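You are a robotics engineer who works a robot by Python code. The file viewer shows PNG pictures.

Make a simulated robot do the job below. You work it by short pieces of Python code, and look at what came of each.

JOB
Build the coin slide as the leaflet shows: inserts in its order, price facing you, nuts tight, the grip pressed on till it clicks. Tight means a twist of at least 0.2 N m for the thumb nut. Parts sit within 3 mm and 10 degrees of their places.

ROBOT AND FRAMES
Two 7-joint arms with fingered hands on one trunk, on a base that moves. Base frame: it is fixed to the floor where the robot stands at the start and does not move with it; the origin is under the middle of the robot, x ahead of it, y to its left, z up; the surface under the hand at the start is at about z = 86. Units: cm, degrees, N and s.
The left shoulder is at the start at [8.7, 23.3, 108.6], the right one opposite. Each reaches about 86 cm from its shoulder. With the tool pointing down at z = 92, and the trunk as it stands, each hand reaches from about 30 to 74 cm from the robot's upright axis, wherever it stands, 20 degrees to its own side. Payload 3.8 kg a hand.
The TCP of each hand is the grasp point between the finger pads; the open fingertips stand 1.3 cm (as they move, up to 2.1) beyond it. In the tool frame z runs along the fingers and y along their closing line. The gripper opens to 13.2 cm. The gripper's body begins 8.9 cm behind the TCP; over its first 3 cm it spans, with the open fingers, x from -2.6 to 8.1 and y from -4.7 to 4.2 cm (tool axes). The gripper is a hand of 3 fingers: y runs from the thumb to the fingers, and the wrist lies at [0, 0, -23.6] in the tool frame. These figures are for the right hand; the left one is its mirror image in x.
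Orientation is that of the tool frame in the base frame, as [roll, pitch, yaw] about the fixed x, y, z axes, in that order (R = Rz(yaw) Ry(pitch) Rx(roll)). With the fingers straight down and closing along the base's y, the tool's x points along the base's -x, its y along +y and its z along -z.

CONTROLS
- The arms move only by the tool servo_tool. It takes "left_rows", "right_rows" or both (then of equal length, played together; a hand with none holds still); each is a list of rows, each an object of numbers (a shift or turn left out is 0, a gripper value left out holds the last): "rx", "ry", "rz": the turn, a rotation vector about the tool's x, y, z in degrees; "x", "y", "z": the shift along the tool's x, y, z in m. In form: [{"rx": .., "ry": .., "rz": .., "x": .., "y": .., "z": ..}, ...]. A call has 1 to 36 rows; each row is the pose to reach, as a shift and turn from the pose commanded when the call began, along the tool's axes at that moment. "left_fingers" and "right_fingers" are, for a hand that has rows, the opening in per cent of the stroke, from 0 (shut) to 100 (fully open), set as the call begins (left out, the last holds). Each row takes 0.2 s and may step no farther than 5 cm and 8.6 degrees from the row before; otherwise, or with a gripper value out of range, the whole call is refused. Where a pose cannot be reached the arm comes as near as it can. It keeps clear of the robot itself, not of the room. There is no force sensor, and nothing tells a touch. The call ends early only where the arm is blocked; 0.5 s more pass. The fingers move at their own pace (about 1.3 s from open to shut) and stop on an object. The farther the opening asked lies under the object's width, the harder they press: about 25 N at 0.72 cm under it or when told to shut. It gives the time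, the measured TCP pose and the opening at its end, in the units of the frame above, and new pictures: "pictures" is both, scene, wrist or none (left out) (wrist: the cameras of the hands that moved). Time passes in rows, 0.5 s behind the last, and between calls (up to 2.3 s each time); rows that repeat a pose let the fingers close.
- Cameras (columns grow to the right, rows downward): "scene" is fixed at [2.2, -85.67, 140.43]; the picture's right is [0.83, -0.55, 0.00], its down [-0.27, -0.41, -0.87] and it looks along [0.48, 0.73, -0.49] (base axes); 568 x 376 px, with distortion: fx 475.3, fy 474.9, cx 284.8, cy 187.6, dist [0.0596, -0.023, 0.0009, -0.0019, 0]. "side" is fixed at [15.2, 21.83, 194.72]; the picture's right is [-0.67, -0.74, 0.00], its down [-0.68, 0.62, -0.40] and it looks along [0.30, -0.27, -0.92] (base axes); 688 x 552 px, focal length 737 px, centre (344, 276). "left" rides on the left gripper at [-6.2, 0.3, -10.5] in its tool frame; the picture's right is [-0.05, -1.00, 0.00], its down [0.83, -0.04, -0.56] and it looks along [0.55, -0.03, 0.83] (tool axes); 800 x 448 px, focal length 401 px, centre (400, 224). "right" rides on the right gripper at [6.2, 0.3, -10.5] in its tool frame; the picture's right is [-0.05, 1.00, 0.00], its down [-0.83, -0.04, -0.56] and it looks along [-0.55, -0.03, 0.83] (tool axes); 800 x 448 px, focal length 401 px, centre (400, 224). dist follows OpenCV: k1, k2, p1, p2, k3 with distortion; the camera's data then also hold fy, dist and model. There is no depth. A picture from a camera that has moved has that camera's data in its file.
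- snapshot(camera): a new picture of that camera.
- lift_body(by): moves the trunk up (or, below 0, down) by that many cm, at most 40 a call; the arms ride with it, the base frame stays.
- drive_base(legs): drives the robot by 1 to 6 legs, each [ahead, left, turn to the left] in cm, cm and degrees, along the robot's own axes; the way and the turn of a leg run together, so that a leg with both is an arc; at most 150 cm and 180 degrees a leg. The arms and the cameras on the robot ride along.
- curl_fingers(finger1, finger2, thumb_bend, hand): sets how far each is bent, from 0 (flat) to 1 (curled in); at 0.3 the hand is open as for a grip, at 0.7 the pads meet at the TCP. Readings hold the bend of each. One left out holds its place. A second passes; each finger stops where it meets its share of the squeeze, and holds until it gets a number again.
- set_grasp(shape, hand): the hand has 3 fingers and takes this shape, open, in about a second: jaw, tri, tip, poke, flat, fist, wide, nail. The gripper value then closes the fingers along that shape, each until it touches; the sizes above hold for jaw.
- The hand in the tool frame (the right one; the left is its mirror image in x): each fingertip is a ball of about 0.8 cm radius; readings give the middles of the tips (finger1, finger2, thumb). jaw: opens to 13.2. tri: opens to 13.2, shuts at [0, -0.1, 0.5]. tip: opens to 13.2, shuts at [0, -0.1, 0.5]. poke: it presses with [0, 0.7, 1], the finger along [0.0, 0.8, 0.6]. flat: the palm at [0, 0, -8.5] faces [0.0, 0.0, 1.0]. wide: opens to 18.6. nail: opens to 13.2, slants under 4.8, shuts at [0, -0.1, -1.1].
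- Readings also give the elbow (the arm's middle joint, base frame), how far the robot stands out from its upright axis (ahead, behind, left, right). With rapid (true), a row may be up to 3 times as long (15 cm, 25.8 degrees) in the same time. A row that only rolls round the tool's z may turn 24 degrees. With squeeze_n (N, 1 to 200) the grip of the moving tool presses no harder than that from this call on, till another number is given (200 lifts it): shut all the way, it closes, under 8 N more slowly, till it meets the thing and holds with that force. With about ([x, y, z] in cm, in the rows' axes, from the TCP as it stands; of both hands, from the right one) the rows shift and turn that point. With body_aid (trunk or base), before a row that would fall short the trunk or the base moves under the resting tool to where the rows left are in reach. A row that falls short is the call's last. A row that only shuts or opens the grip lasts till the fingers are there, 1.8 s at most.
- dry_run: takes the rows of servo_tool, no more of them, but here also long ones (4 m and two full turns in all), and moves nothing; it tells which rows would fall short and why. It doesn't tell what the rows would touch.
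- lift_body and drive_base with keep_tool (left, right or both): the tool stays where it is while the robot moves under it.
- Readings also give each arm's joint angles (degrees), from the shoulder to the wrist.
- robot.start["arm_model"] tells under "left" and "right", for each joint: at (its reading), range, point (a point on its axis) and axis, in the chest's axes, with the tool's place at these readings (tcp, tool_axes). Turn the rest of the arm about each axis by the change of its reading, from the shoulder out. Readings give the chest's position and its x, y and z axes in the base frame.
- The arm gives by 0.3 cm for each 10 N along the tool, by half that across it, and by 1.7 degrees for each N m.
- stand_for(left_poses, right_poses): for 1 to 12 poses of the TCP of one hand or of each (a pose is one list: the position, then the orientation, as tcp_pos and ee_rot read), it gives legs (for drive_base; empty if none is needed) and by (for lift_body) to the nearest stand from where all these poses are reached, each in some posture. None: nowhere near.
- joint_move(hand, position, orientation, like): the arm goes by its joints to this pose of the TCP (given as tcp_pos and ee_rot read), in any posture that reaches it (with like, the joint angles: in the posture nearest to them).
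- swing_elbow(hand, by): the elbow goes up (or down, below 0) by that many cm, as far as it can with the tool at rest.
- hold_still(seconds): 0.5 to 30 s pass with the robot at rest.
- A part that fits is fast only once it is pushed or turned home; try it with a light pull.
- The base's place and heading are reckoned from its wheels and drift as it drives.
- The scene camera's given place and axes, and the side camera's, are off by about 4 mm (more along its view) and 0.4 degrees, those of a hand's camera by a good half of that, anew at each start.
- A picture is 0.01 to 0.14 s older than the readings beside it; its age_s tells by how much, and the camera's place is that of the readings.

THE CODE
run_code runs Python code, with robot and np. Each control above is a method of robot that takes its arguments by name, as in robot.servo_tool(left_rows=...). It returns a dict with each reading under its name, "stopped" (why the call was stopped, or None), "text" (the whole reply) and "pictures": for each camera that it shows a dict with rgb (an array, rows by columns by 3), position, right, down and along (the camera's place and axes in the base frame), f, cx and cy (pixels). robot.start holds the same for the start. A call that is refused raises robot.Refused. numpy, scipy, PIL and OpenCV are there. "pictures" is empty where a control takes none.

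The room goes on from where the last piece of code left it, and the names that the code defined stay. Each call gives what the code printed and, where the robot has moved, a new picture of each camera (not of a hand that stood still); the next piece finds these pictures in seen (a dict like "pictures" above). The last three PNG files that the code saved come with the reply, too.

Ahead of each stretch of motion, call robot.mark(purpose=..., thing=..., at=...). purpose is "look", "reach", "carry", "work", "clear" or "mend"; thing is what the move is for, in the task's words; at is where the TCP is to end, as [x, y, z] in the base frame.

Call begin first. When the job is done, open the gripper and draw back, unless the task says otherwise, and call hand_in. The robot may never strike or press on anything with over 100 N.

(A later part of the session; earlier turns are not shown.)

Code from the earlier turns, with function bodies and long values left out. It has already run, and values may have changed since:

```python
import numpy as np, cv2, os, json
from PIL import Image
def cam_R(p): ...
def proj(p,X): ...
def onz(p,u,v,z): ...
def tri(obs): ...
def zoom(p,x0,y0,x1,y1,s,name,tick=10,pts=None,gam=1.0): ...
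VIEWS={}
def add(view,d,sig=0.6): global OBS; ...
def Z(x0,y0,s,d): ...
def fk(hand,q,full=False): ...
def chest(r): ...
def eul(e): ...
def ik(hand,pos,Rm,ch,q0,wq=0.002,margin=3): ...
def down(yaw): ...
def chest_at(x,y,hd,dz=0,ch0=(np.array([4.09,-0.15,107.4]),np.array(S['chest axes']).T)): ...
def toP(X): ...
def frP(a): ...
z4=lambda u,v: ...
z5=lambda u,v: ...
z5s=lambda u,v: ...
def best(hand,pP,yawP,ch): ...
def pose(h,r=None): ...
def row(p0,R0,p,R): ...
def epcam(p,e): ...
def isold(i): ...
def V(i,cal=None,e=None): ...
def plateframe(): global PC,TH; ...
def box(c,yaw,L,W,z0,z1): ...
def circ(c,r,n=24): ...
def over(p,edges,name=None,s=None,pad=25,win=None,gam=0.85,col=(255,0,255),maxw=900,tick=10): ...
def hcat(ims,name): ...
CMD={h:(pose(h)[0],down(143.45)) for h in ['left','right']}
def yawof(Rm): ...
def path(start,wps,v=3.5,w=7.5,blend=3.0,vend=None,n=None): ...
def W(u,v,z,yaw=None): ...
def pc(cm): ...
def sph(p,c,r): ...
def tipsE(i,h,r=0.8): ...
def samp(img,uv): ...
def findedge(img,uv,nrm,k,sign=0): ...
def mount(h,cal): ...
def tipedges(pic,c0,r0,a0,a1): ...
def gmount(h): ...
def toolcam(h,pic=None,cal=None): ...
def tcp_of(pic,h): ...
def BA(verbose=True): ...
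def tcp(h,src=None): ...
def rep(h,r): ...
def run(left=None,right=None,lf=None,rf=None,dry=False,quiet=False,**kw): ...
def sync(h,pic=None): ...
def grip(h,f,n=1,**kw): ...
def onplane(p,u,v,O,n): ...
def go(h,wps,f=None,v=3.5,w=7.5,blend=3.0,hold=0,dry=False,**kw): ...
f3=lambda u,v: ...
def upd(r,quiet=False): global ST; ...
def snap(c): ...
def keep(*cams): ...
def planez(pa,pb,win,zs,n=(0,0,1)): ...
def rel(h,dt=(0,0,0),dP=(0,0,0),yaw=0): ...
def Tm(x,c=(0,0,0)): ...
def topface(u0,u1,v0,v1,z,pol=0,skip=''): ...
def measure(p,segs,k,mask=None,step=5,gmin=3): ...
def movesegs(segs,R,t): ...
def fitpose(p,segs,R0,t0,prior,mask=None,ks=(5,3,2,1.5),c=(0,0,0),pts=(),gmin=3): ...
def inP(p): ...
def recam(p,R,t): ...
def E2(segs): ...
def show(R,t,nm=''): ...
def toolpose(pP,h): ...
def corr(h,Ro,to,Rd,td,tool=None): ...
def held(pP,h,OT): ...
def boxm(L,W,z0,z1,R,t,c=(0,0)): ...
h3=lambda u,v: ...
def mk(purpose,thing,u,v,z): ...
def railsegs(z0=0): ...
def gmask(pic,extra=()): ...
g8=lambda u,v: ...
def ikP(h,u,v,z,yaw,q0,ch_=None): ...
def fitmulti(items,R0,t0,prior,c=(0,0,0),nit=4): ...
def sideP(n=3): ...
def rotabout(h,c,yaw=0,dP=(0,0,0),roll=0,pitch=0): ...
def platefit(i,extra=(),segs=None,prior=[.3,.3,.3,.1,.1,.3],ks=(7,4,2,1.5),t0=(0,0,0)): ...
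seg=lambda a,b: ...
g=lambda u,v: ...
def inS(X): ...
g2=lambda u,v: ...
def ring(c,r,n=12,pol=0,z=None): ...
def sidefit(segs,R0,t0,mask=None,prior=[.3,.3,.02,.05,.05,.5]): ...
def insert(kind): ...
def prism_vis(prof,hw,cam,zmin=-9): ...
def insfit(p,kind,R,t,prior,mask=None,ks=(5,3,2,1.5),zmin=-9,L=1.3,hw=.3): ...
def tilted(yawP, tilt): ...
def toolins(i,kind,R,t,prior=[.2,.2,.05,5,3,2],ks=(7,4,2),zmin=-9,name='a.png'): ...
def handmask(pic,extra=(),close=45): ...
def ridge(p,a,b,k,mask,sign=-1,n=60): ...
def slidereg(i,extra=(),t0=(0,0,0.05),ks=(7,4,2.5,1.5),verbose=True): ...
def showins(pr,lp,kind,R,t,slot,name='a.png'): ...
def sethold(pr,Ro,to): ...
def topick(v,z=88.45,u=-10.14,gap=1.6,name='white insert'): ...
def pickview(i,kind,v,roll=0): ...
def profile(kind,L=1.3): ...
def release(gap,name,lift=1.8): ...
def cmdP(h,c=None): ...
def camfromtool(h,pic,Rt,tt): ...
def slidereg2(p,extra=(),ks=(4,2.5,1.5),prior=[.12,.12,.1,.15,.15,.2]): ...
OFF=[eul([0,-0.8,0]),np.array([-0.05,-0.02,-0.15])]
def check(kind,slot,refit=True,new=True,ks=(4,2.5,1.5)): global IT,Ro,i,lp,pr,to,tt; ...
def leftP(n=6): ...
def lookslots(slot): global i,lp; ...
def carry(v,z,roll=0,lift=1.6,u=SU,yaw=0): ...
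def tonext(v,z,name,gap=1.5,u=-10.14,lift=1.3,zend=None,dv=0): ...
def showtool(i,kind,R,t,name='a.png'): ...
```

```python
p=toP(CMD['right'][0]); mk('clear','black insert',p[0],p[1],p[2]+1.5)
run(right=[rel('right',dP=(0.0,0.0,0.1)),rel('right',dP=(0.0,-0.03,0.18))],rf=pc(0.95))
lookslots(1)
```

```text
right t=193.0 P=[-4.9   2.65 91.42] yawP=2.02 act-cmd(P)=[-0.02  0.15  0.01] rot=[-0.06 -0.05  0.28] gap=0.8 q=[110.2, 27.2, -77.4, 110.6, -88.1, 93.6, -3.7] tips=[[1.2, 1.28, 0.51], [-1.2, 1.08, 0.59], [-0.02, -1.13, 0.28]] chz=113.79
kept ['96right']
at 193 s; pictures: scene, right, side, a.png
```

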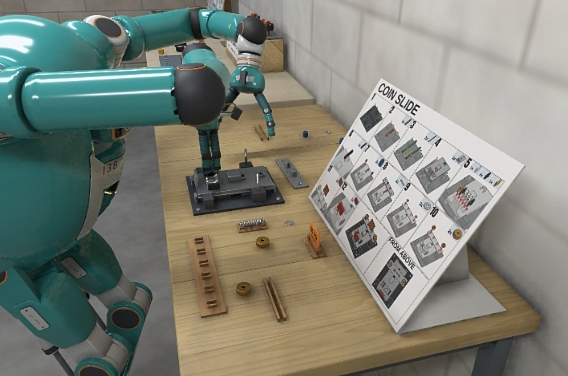

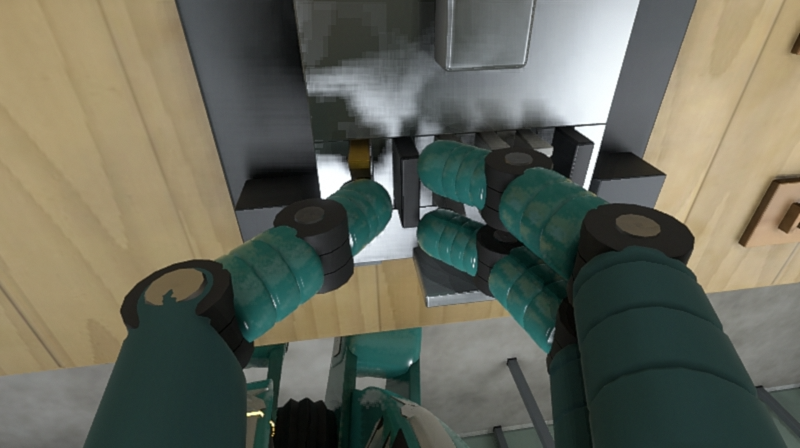

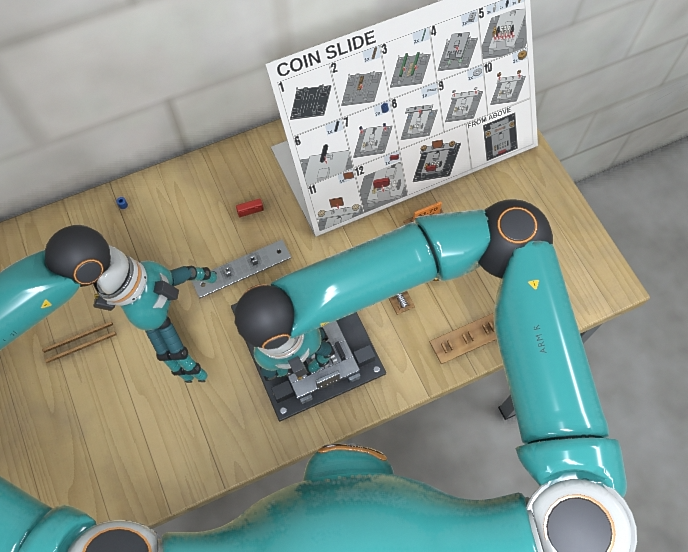

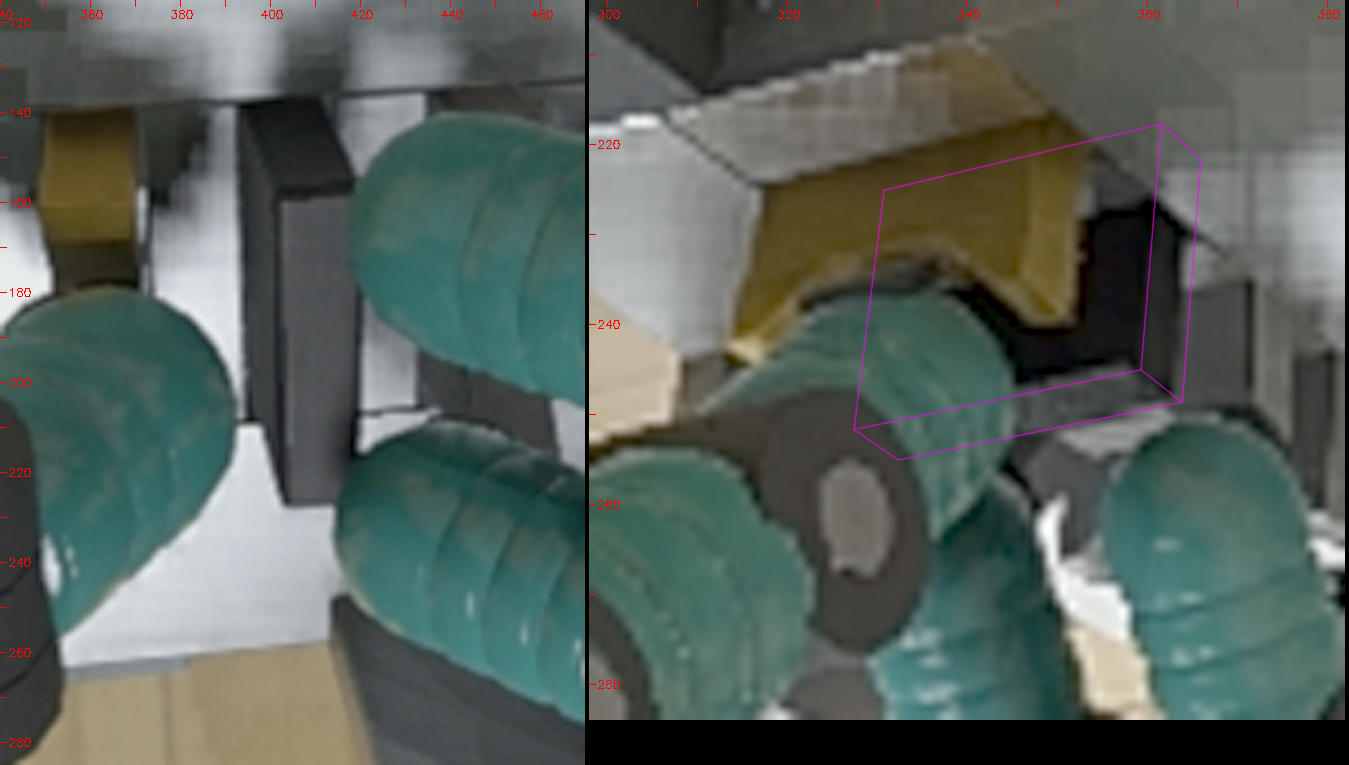

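```python
print([k for k in VIEWS])
def visible(k,X):
    p=inP(V(k)); c=(np.array(X)-p['position'])@cam_R(p).T
    if c[2]<=1: return None
    uv=proj(p,X)[0]; H,Wd=p['rgb'].shape[:2]
    return (uv,c[2]/p['f']) if 20<uv[0]<Wd-20 and 20<uv[1]<H-20 else None
for nm,X in [('spring',(1.3,-16.5,87)),('leaflet',(21,-15,97)),('seat',(4.3,0,89))]:
    L=[(k,visible(k,X)) for k in VIEWS]; L=sorted([(round(float(v[1]),3),k,v[0].astype(int).tolist()) for k,v in L if v]); print(nm,L[:12])
sp=sideP(6); c=proj(sp,[1.3,-16.5,87])[0].astype(int)
hcat([zoom(sp,c[0]-25,c[1]-28,c[0]+25,c[1]+28,12,None,gam=.8),zoom(sp,280,120,360,185,10,None,gam=1.2)],'a.png')
lp=leftP(); Image.fromarray(lp['rgb']).save('b.png')
```

```text
['0left', '0right', '0side', '0scene', '1left', '1right', '1side', '1scene', '2left', '2side', '2scene', '3left', '3side', '3scene', '4left', '4side', '5left', '6left', '6side', '7left', '8left', '9left', '10left', '11left', '12left', '13left', '14left', '15left', '16left', '17left', '18left', '19left', '20left', '21left', '22left', '23right', '23left', '24right', '24left', '25right', '26right', '27right', '28right', '29right', '30right', '31right', '32right', '33right', '34right', '35right', '36right', '37right', '38right', '39left', '39right', '40left', '41left', '42left', '43left', '44left', '45left', '46left', '47right', '48right', '48left', '49right', '50right', '51right', '52right', '53right', '53left', '54right', '55right', '56right', '57right', '58right', '59right', '60right', '61right', '62right', '63right', '64right', '65right', '66right', '67right', '68right', '69right', '70right', '71right', '72right', '73right', '74right', '75right', '76right', '77right', '78right', '79right', '80right', '81right', '82right', '83right', '84right', '85right', '86right', '87right',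 '88right', '89right', '90right', '91right', '92right', '93right', '94right', '95right', '96right']
spring [(0.053, '46left', [715, 117]), (0.062, '1left', [590, 180]), (0.068, '0left', [602, 237]), (0.096, '0right', [544, 127]), (0.102, '1right', [561, 166]), (0.102, '53left', [498, 281]), (0.103, '48left', [497, 280]), (0.157, '0side', [400, 289]), (0.157, '1side', [400, 289]), (0.157, '2side', [400, 289]), (0.157, '3side', [400, 289]), (0.157, '4side', [400, 289])]
leaflet [(0.103, '0right', [499, 344]), (0.106, '1right', [636, 360]), (0.154, '0side', [339, 161]), (0.154, '1side', [339, 161]), (0.154, '2side', [339, 161]), (0.154, '3side', [339, 161]), (0.154, '4side', [339, 161]), (0.154, '6side', [339, 161]), (0.205, '0scene', [344, 165]), (0.205, '1scene', [344, 165]), (0.205, '2scene', [344, 165]), (0.205, '3scene', [344, 165])]
seat [(0.018, '12left', [417, 24]), (0.019, '11left', [416, 20]), (0.021, '18left', [566, 71]), (0.021, '19left', [564, 83]), (0.021, '20left', [567, 85]), (0.021, '21left', [568, 83]), (0.024, '17left', [541, 75]), (0.025, '10left', [405, 47]), (0.027, '44left', [404, 29]), (0.027, '45left', [408, 37]), (0.028, '22left', [517, 58]), (0.028, '43left', [406, 21])]
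at 194 s; pictures: a.png, b.png
```

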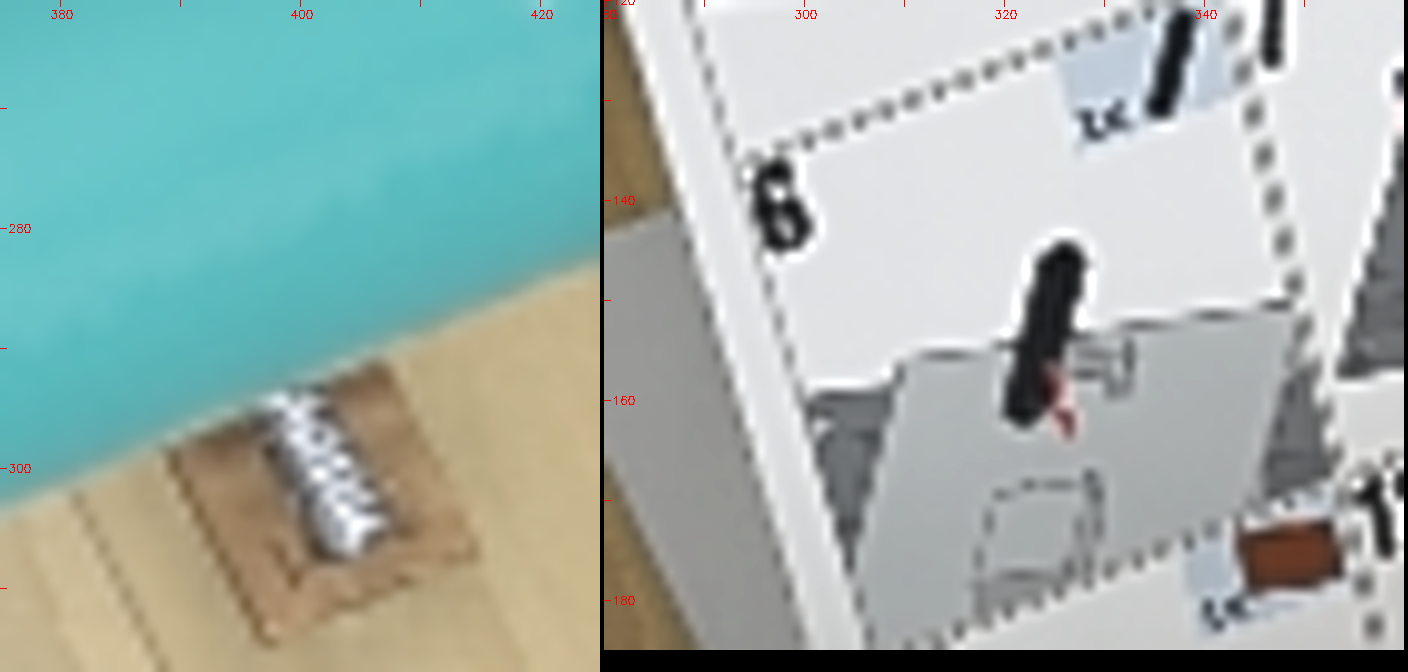

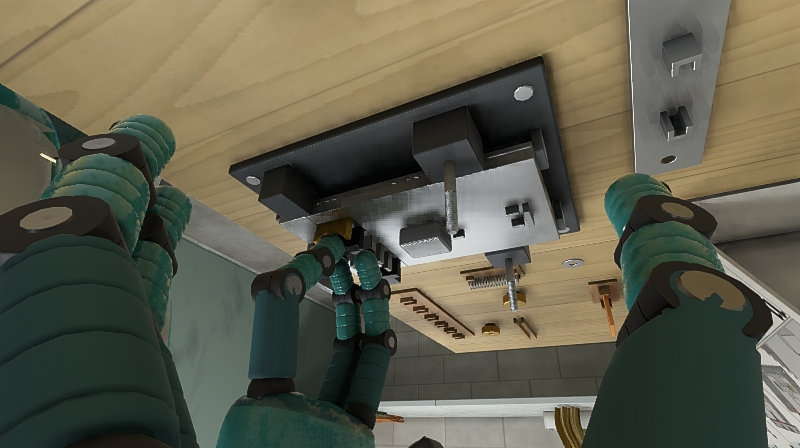

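```python
lp=leftP(8)
a=zoom(lp,455,255,545,300,12,None,gam=.8,tick=10)
p=inP(V('46left')); b=zoom(p,660,50,790,190,7,None,gam=.8)
Image.fromarray(a).save('a.png'); Image.fromarray(b).save('b.png')
zoom(lp,390,185,550,265,8,'c.png',gam=.8)
```

```text
at 194 s; pictures: a.png, b.png, c.png
```

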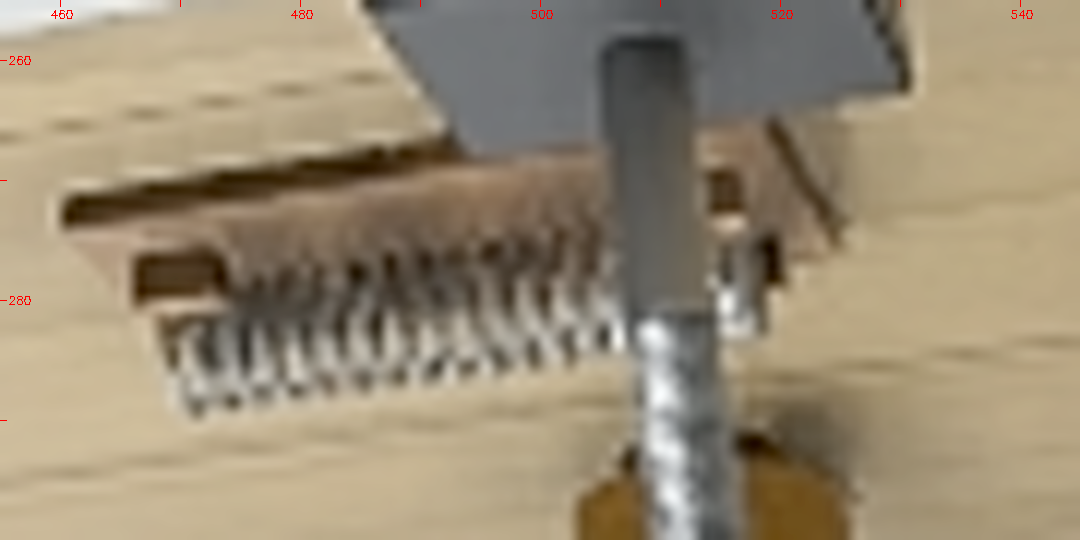

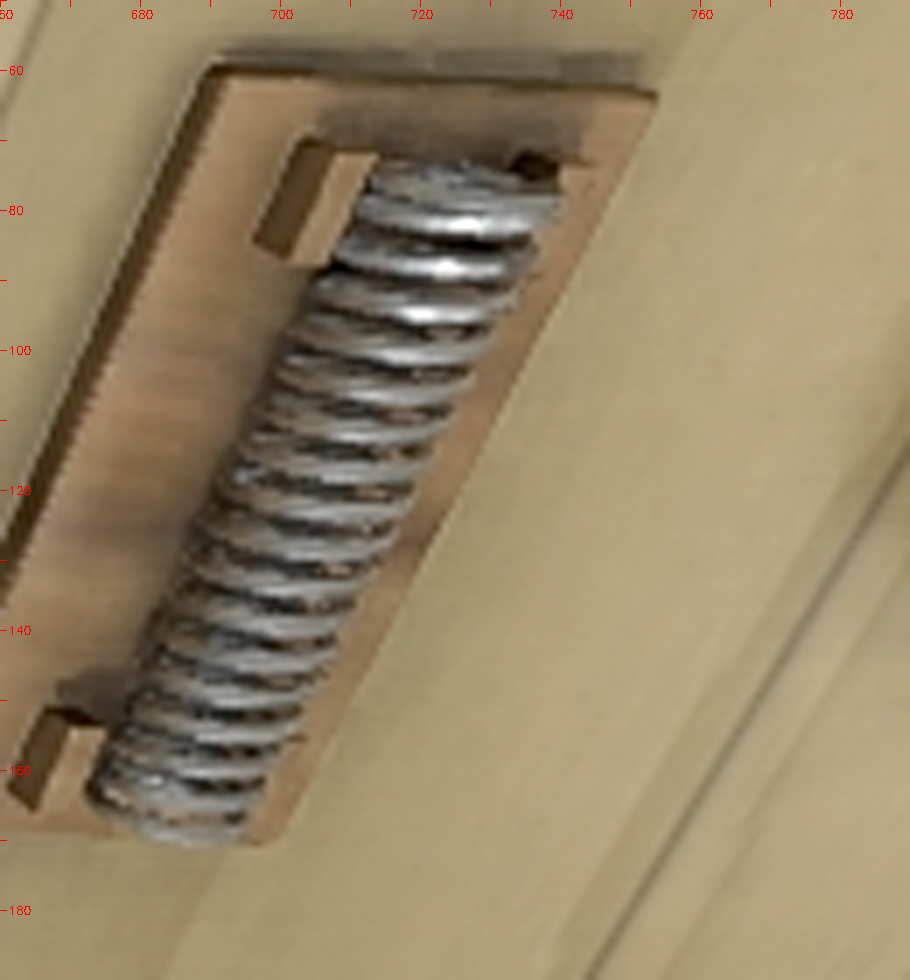

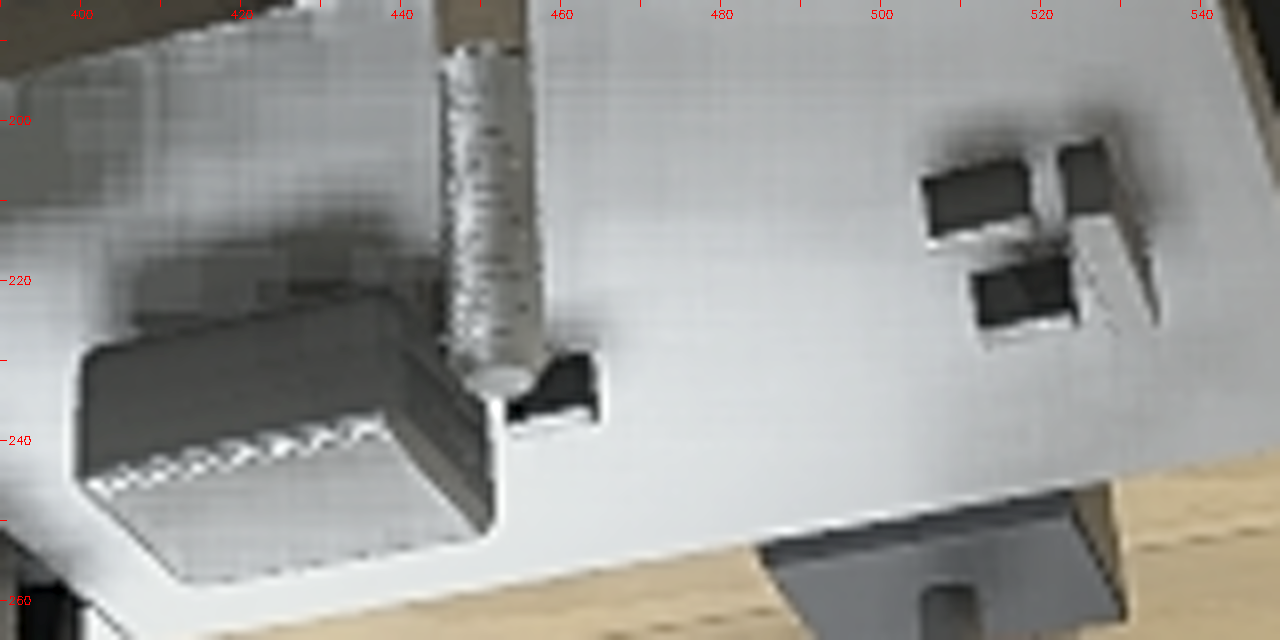

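```python
mk('reach','spring',1.3,-16.5,87.7); p=toP(CMD['right'][0])
x=path(CMD['right'],[(frP(p+[0,0.1,1.3]),None)],v=0.9)[:-1]
x+=path(x[-1],[W(p[0],p[1]-0.3,94.3),W(-2,-8,94.6),W(1.2,-16.5,93.2,0),W(1.2,-16.5,90.0)],v=3.5,blend=2.5)
run(right=x,rf=pc(2.2),squeeze_n=8)
i=keep('right'); pr=inP(V(i)); lp=leftP()
zoom(pr,320,70,500,290,4.5,'a.png',gam=.8)
zoom(lp,300,200,420,300,7,'b.png',gam=.6)
```

```text
right t=196.4 P=[  1.37 -16.49  89.78] yawP=0.03 act-cmd(P)=[ 0.17  0.01 -0.22] rot=[-0.07  0.05 -0.03] gap=2.17 q=[96.4, 57.0, -72.0, 108.5, -90.0, 87.3, -35.6] tips=[[1.24, 1.84, 0.47], [-1.15, 1.95, 0.53], [-0.04, -1.96, 0.38]] chz=113.79
kept ['97right']
at 196 s; pictures: scene, right, side, a.png, b.png
```

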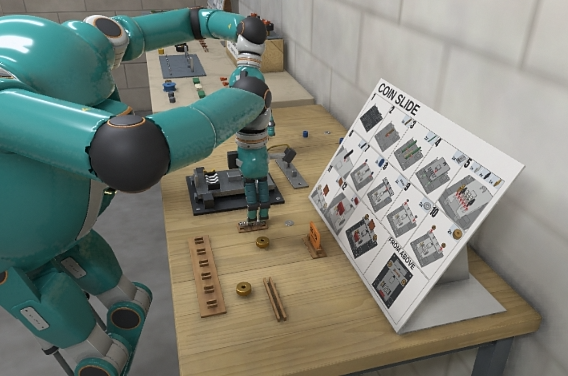

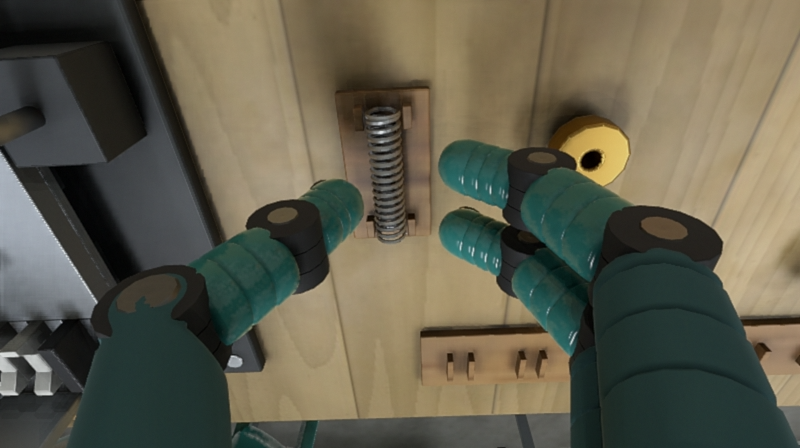

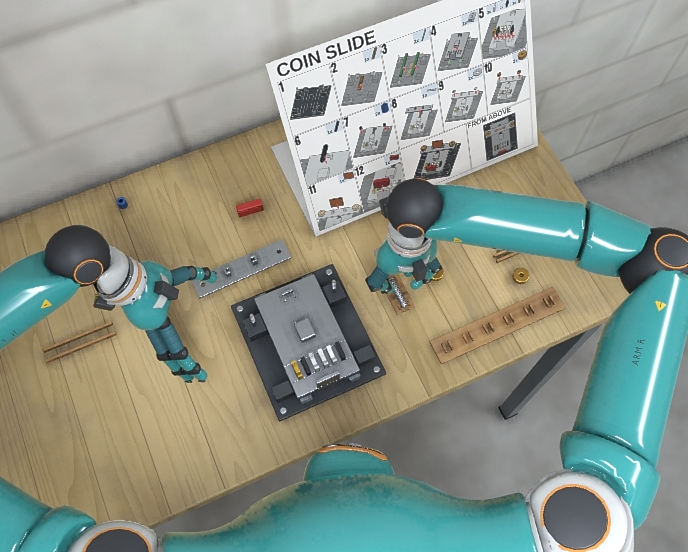

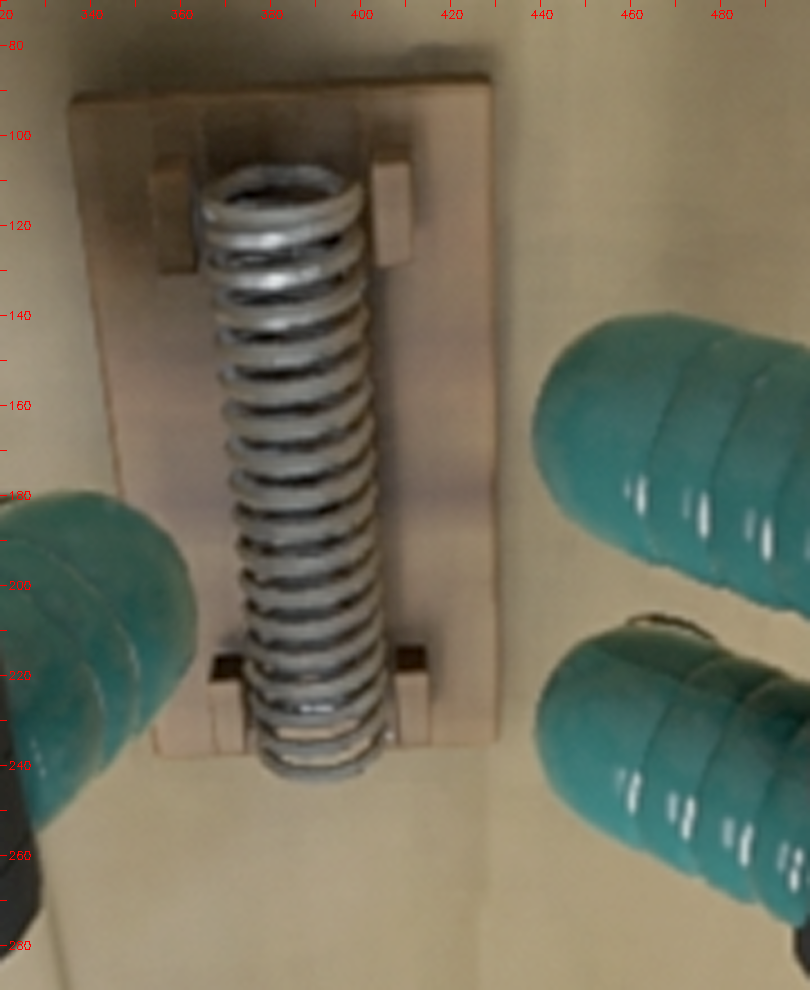

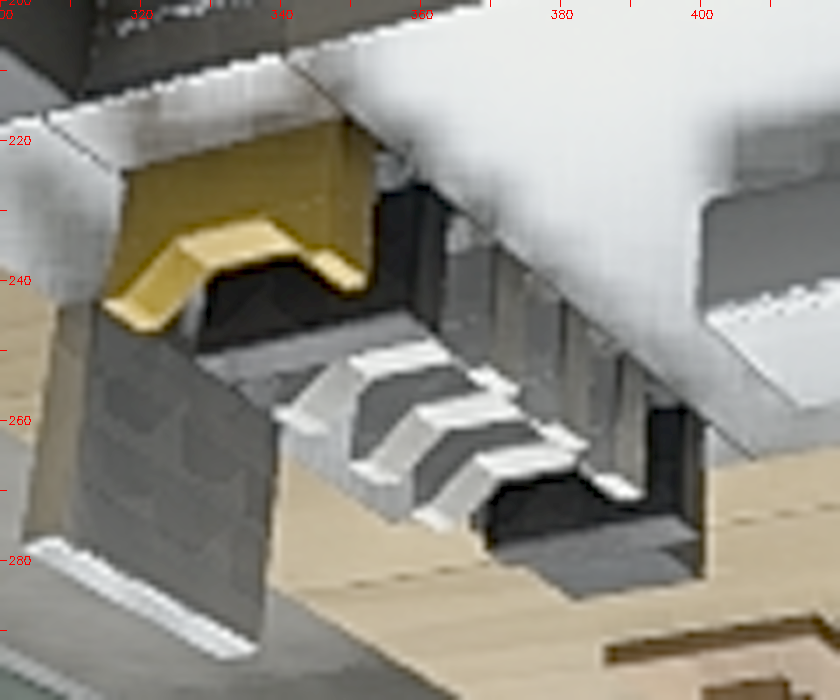

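```python
Rc,tc=cmdP('right'); pr=camfromtool('right',VIEWS[i]['pic'],OFF[0]@Rc,tc+OFF[1]); pr0=inP(V(i))
for p in (pr,pr0):
    print('base FL',tri([(p,354.7,238.2),(lp,460.25,274.0)]),'guide rear-left top',tri([(p,366.7,221.1),(lp,473.8,279.75)]))
    zb=86.3 if p is pr else 86.25
    print([onz(p,*q,zb) for q in [(335.6,93.3),(429.3,87.8),(354.7,238.2),(430.4,234.7),(366.9,216),(408,213.7)]])
    print([onz(p,*q,zb+.5) for q in [(402.9,105.8),(411.3,105.6),(403.3,129.1),(411.6,128.9),(366.7,221.1),(373.8,220.9),(408.2,219.1),(415.1,218.9),(367.5,237.1)]])
def springE(c,yaw=0,L=5.0,r=.6,R=None):
    R=eul([0,0,yaw]) if R is None else R; E=[]; a=np.linspace(0,2*np.pi,25)
    for x in (-L/2,L/2):
        P_=np.stack([np.full(25,x),r*np.cos(a),r*np.sin(a)],1)@R.T+c; E+=list(zip(P_[:-1],P_[1:]))
    for s in (-1,1): E.append((R@[-L/2,s*r,0]+c,R@[L/2,s*r,0]+c))
    return E
c=np.array([1.35,-16.05,86.9])
hcat([over(pr,springE(c),win=[345,85,440,260],s=5,gam=.8),over(lp,springE(c),win=[455,255,545,300],s=9,gam=.8)],'a.png')
```

```text
base FL (array([ -2.08, -14.43,  86.23]), [array([-0.1, -2.3]), array([-0.7,  0.6])]) guide rear-left top (array([ -0.89, -15.08,  86.81]), [array([-0.1, -2.6]), array([-0.8,  0.6])])
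[array([  3.78, -14.46,  86.3 ]), array([  3.8 , -17.59,  86.3 ]), array([ -2.15, -14.43,  86.3 ]), array([ -2.13, -17.57,  86.3 ]), array([ -1.09, -15.04,  86.3 ]), array([ -1.07, -16.69,  86.3 ])]
[array([  3.4 , -16.69,  86.8 ]), array([  3.39, -16.97,  86.8 ]), array([  2.61, -16.67,  86.8 ]), array([  2.6 , -16.95,  86.8 ]), array([ -1.01, -15.07,  86.8 ]), array([ -1.02, -15.35,  86.8 ]), array([ -1.  , -16.69,  86.8 ]), array([ -1.01, -16.96,  86.8 ]), array([ -1.77, -15.03,  86.8 ])]
base FL (array([ -2.01, -14.4 ,  86.2 ]), [array([-0. , -0.4]), array([-0.1,  0.1])]) guide rear-left top (array([ -0.81, -15.05,  86.77]), [array([-0. , -0.4]), array([-0.1,  0.1])])
[array([  3.97, -14.44,  86.25]), array([  3.99, -17.56,  86.25]), array([ -1.99, -14.4 ,  86.25]), array([ -1.97, -17.55,  86.25]), array([ -0.92, -15.02,  86.25]), array([ -0.9 , -16.66,  86.25])]
[array([  3.59, -16.67,  86.75]), array([  3.59, -16.94,  86.75]), array([  2.8 , -16.65,  86.75]), array([  2.8 , -16.93,  86.75]), array([ -0.84, -15.05,  86.75]), array([ -0.84, -15.33,  86.75]), array([ -0.83, -16.67,  86.75]), array([ -0.83, -16.93,  86.75]), array([ -1.61, -15.01,  86.75])]
at 196 s; pictures: a.png
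```

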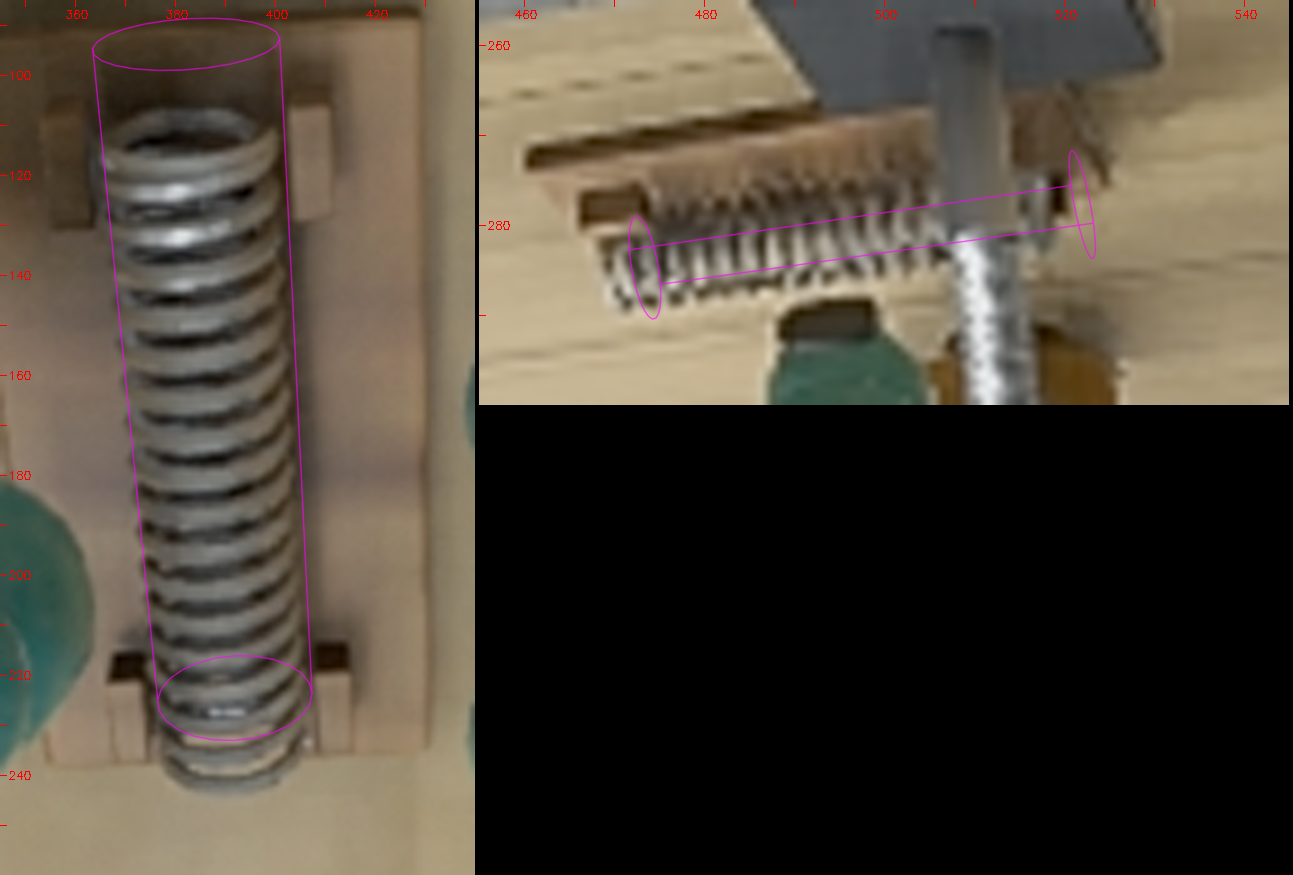

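```python
c=np.array([0.99,-15.99,86.82]); over(pr0,springE(c),'b.png',win=[345,85,440,260],s=5,gam=.8)
mk('reach','spring',0.99,-15.99,87.6)
run(right=path(CMD['right'],[(rel('right',dP=(-0.36,0.5,-0.9))[0],None),rel('right',dP=(-0.36,0.5,-2.22))],v=1.0,blend=.5))
i=keep('right'); tc=toolcam('right',VIEWS[i]['pic'])
over(tc,springE(np.array([0,0,0.78]),R=eul([180,0,0])),'a.png',win=[320,100,490,310],s=4.5,gam=.8)
```

```text
b.png win [345, 85, 440, 260] s 5
right t=197.7 P=[  0.92 -15.95  87.72] yawP=359.93 act-cmd(P)=[ 0.08  0.05 -0.06] rot=[-0.12  0.14  0.07] gap=2.17 q=[94.4, 56.0, -73.2, 109.3, -92.6, 85.6, -34.2] tips=[[1.24, 1.84, 0.47], [-1.15, 1.95, 0.53], [-0.04, -1.96, 0.38]] chz=113.79
kept ['98right']
a.png win [320, 100, 490, 310] s 4.5
at 198 s; pictures: scene, right, side, b.png, a.png
```

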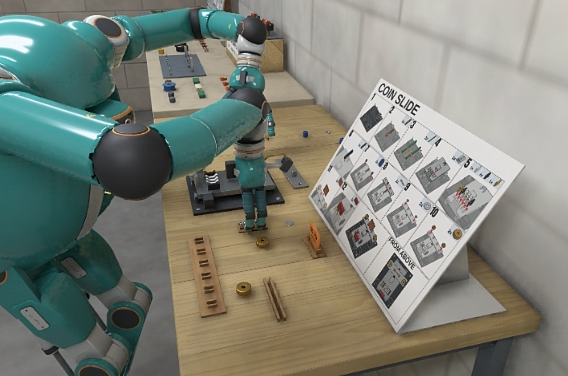

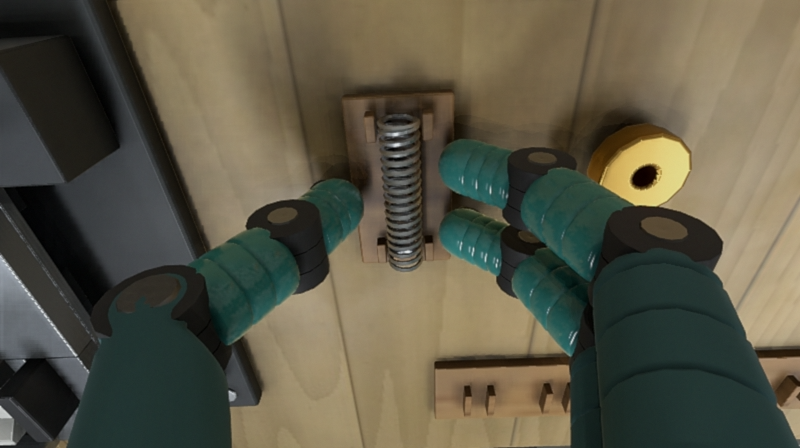

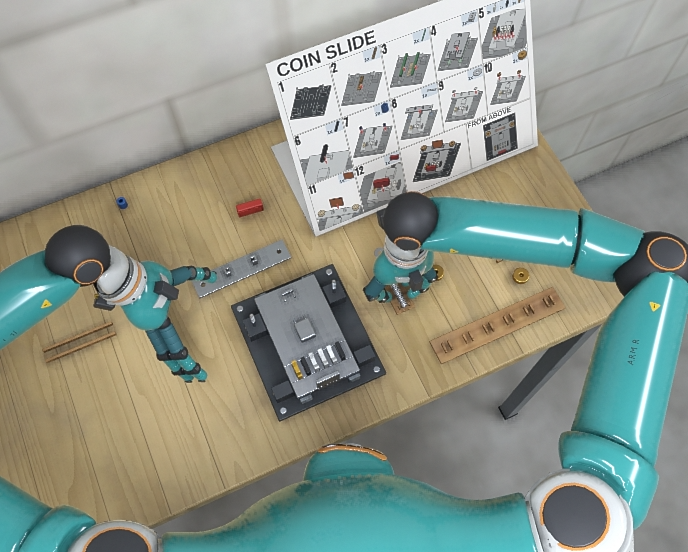

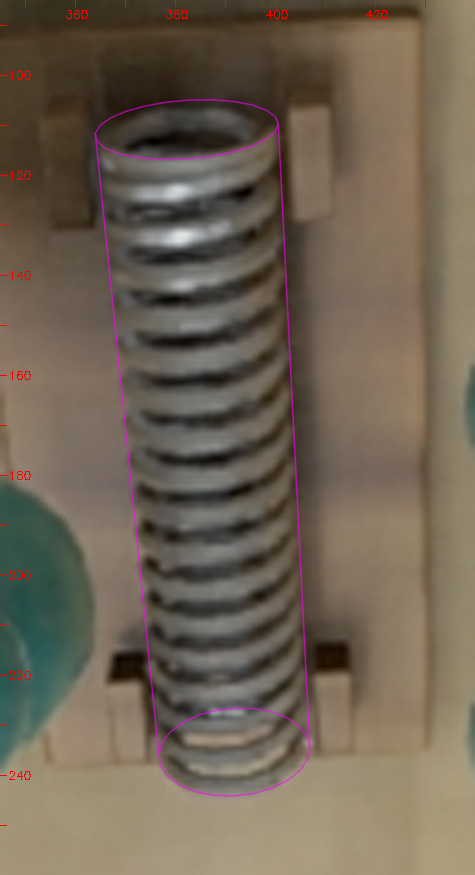

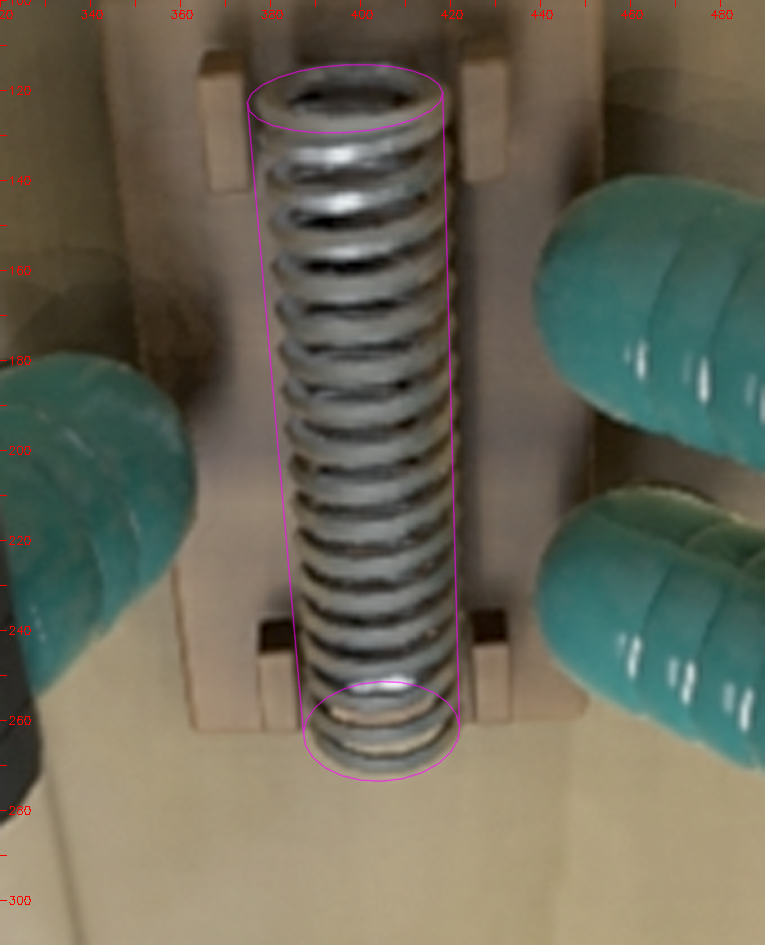

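```python
grip('right',0,n=1,squeeze_n=8,pictures='none')
i=keep('right'); tc=toolcam('right',VIEWS[i]['pic'])
a=over(tc,springE(np.array([0,0,0.78]),R=eul([180,0,0])),win=[330,100,480,290],s=4,gam=.8)
mk('carry','spring',4.28,0,90.4)
run(right=[rel('right',dP=(0,0,0.3)),rel('right',dP=(0,0,0.9))])
i=keep('right'); tc=toolcam('right',VIEWS[i]['pic'])
hcat([a,over(tc,springE(np.array([0,0,0.78]),R=eul([180,0,0])),win=[330,100,480,290],s=4,gam=.8)],'a.png')
```

```text
right t=198.9 gap=1.35 q=[94.5, 55.9, -73.2, 109.3, -92.6, 85.7, -34.2] tips=[[1.17, 1.68, 0.6], [-1.25, 1.64, 0.49], [0.0, -1.39, 0.4]] chz=113.79
kept ['99right']
right t=199.8 P=[  0.88 -15.86  88.55] yawP=359.93 act-cmd(P)=[ 0.04  0.14 -0.13] rot=[-0.09  0.19  0.07] gap=0.79 q=[95.2, 56.2, -72.6, 109.6, -91.7, 86.4, -34.1] tips=[[1.26, 0.79, 0.3], [-1.21, 0.91, 0.3], [0.02, -0.44, 0.09]] chz=113.8
kept ['100right']
at 200 s; pictures: scene, right, side, a.png
```

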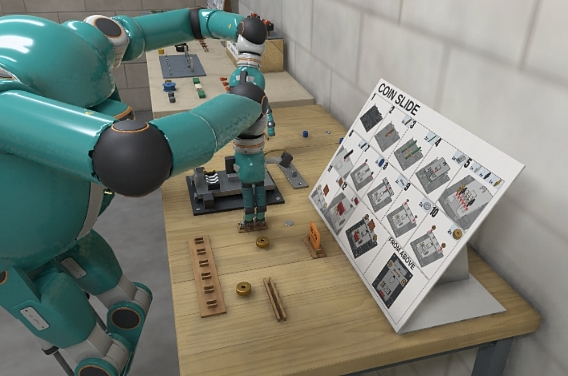

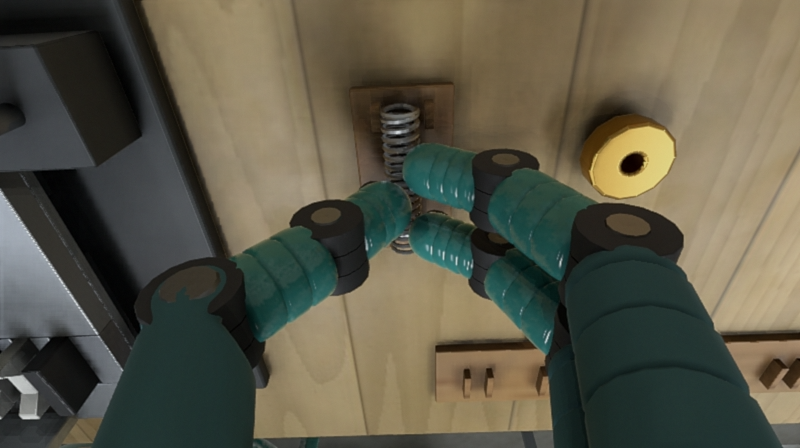

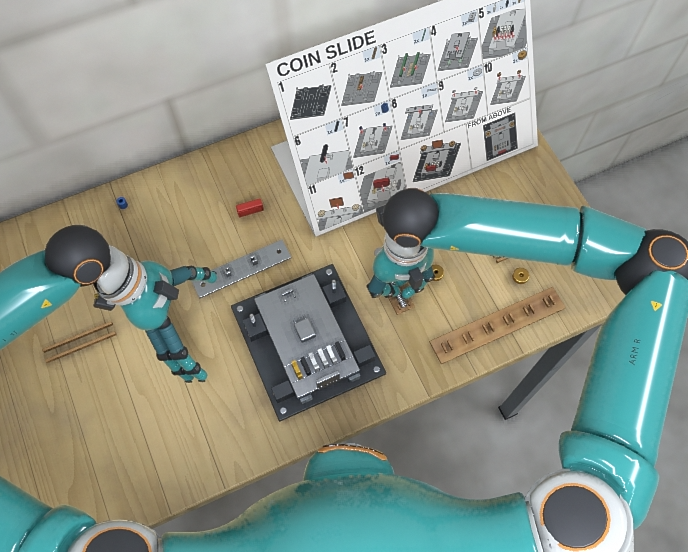

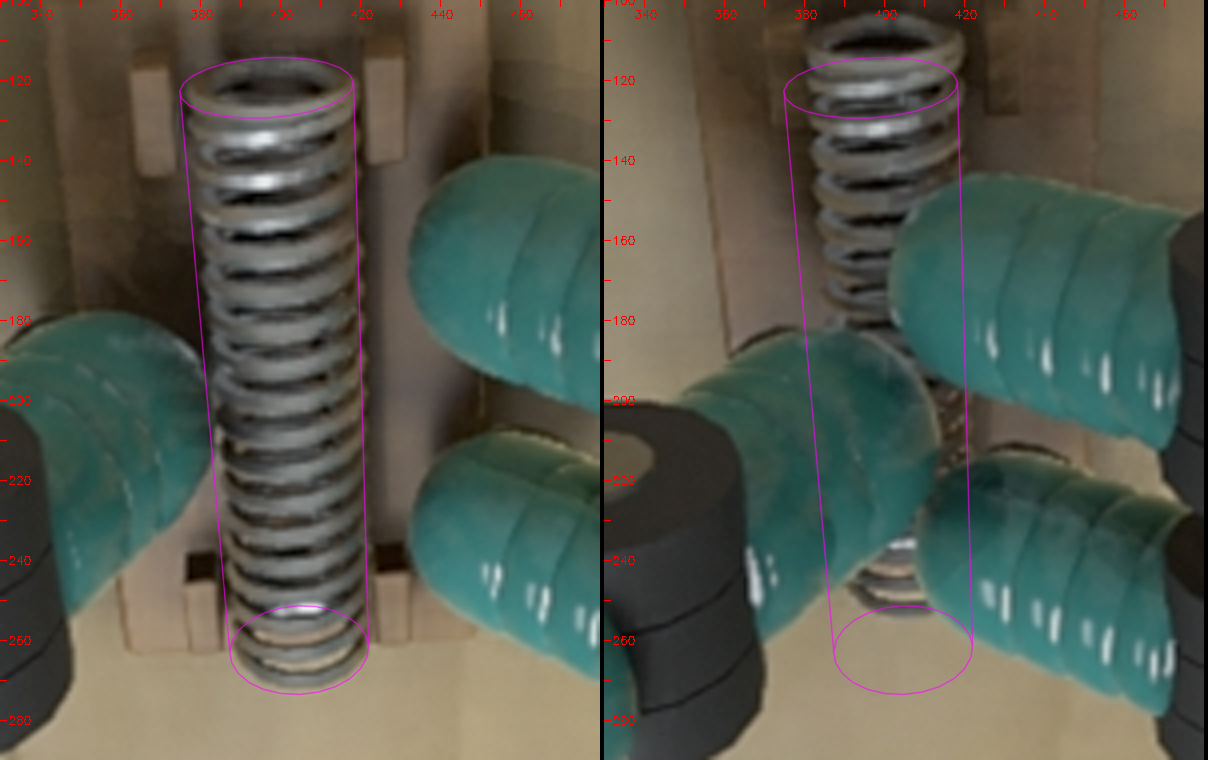

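```python
for k in VIEWS:
    v=VIEWS[k]; h=v['cam']
    if h in('left','right') and (h+'_fingertips') in v['st']:
        t=np.array(v['st'][h+'_fingertips'])
        if t[0,2]<-0.3: print(k,t[0],t[2],toP(v['cmd'][h][0]))
lp=leftP(); zoom(lp,430,250,580,400,6,'a.png',gam=.8)
```

```text
Traceback (most recent call last):
  File "code154", line 3, in <module>
    if h in('left','right') and (h+'_fingertips') in v['st']:
                                                     ~^^^^^^
KeyError: 'st'
at 200 s; pictures: none, as the robot has not moved
```

```python
for k in VIEWS:
    v=VIEWS[k]; h=v.get('cam')
    if h in('left','right') and (h+'_fingertips') in v.get('st',{}):
        t=np.array(v['st'][h+'_fingertips'])
        if t[0,2]<-0.2: print(k,t[0],t[2],toP(v['cmd'][h][0]) if 'cmd' in v else '')
lp=leftP(); zoom(lp,430,250,580,400,6,'a.png',gam=.8)
```

```text
2left [-1.14  2.23 -1.24] [ 0.03 -2.31 -1.14] [25.57  9.03 92.  ]
3left [-1.14  2.23 -1.24] [ 0.03 -2.31 -1.14] [25.35  8.89 85.98]
7left [-1.19  2.06 -1.04] [-0.08 -2.2  -1.25] [34.  14.4 85.7]
8left [-1.31  1.48 -1.11] [-0.01 -1.74 -1.26] [34.12 14.56 85.35]
9left [-1.28  1.26 -1.11] [-0.04 -1.66 -1.17] [34.12 14.56 88.85]
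10left [-1.28  1.26 -1.11] [-0.04 -1.66 -1.17] [ 0.3  0.  89.2]
11left [-1.28  1.26 -1.11] [-0.09 -1.59 -1.06] [-0.69  0.07 87.14]
12left [-1.28  1.26 -1.11] [-0.09 -1.59 -1.06] [-0.69  0.05 86.66]
13left [-1.22  1.86 -1.06] [ 0.   -1.98 -1.14] [-0.6 -0.  90.5]
14left [-1.22  1.86 -1.06] [ 0.   -1.98 -1.14] [17.3  16.42 88.5 ]
15left [-1.23  1.04 -1.16] [ 0.02 -1.48 -1.27] [17.3  16.45 85.6 ]
16left [-1.23  1.04 -1.16] [-0.05 -1.43 -1.18] [17.3  16.45 88.6 ]
17left [-1.23  1.04 -1.16] [-0.05 -1.43 -1.18] [ 0.55  3.2  88.2 ]
18left [-1.23  1.04 -1.16] [-0.05 -1.43 -1.18] [ 0.41  3.36 86.89]
19left [-1.23  1.04 -1.16] [-0.02 -1.32 -1.26] [ 0.48  3.32 86.56]
20left [-1.23  1.04 -1.16] [-0.02 -1.32 -1.26] [ 0.34  3.34 86.53]
21left [-1.23  1.04 -1.16] [-0.02 -1.32 -1.26] [ 0.3   3.34 86.69]
22left [-1.2   1.81 -1.05] [-0.02 -1.93 -1.23] [ 0.5  3.2 90.5]
23left [-1.2   1.81 -1.05] [-0.02 -1.93 -1.23] [ 0.45  3.07 96.57]
24right [ 1.15  1.92 -1.07] [ 0.02 -2.04 -1.17] [ -2.15 -44.05  88.5 ]
25right [ 1.19  1.39 -1.08] [-0.04 -1.53 -1.3 ] [ -2.4  -43.95  85.55]
26right [ 1.2   1.05 -1.16] [ 0.01 -1.4  -1.3 ] [ -2.4  -43.95  88.55]
27right [ 1.2   1.05 -1.16] [ 0.01 -1.4  -1.3 ] [-2.1 -3.2 88.3]
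28right [ 1.2   1.07 -1.23] [-0.04 -1.38 -1.14] [-2.26 -3.33 87.17]
29right [ 1.2   1.07 -1.23] [-0.04 -1.38 -1.14] [-2.45 -3.34 86.9 ]
30right [ 1.2   1.07 -1.23] [-0.04 -1.38 -1.14] [-2.45 -3.34 87.1 ]
31right [ 1.2   1.07 -1.23] [-0.04 -1.38 -1.14] [-2.37 -3.49 86.75]
32right [ 1.2   1.07 -1.23] [-0.04 -1.38 -1.14] [-2.39 -3.42 86.78]
33right [ 1.2   1.61 -1.09] [ 0.   -1.91 -1.1 ] [-2. -3. 90.]
34right [ 1.2   1.61 -1.09] [-0.03 -1.63 -1.26] [-2.  -2.7 87. ]
35right [ 1.22  1.5  -1.11] [-0.01 -1.49 -1.39] [-2.  -2.7 87. ]
36right [ 1.22  1.5  -1.11] [ 0.02 -1.61 -1.2 ] [-1.8 -2.9 89.5]
37right [ 1.21  0.14 -1.33] [-0.03 -0.6  -1.29] [-1.    3.23 87.35]
38right [ 1.17  0.22 -1.14] [-0.01 -0.47 -1.29] [-1.5   3.15 87.05]
39right [ 1.13  1.63 -1.07] [ 0.   -1.72 -1.22] [-10.27 -33.25  92.5 ]
47right [ 1.13  1.63 -1.07] [ 0.   -1.72 -1.22] [-10.27 -33.25  92.5 ]
48right [ 1.13  1.63 -1.07] [ 0.   -1.72 -1.22] [-10.17 -33.37  87.8 ]
49right [ 1.24  0.43 -1.17] [ 0.02 -0.59 -1.35] [-10.17 -33.43  87.68]
50right [ 1.16  1.72 -1.09] [ 0.07 -1.87 -1.23] [-10.25 -33.33  87.35]
at 200 s; pictures: a.png
```

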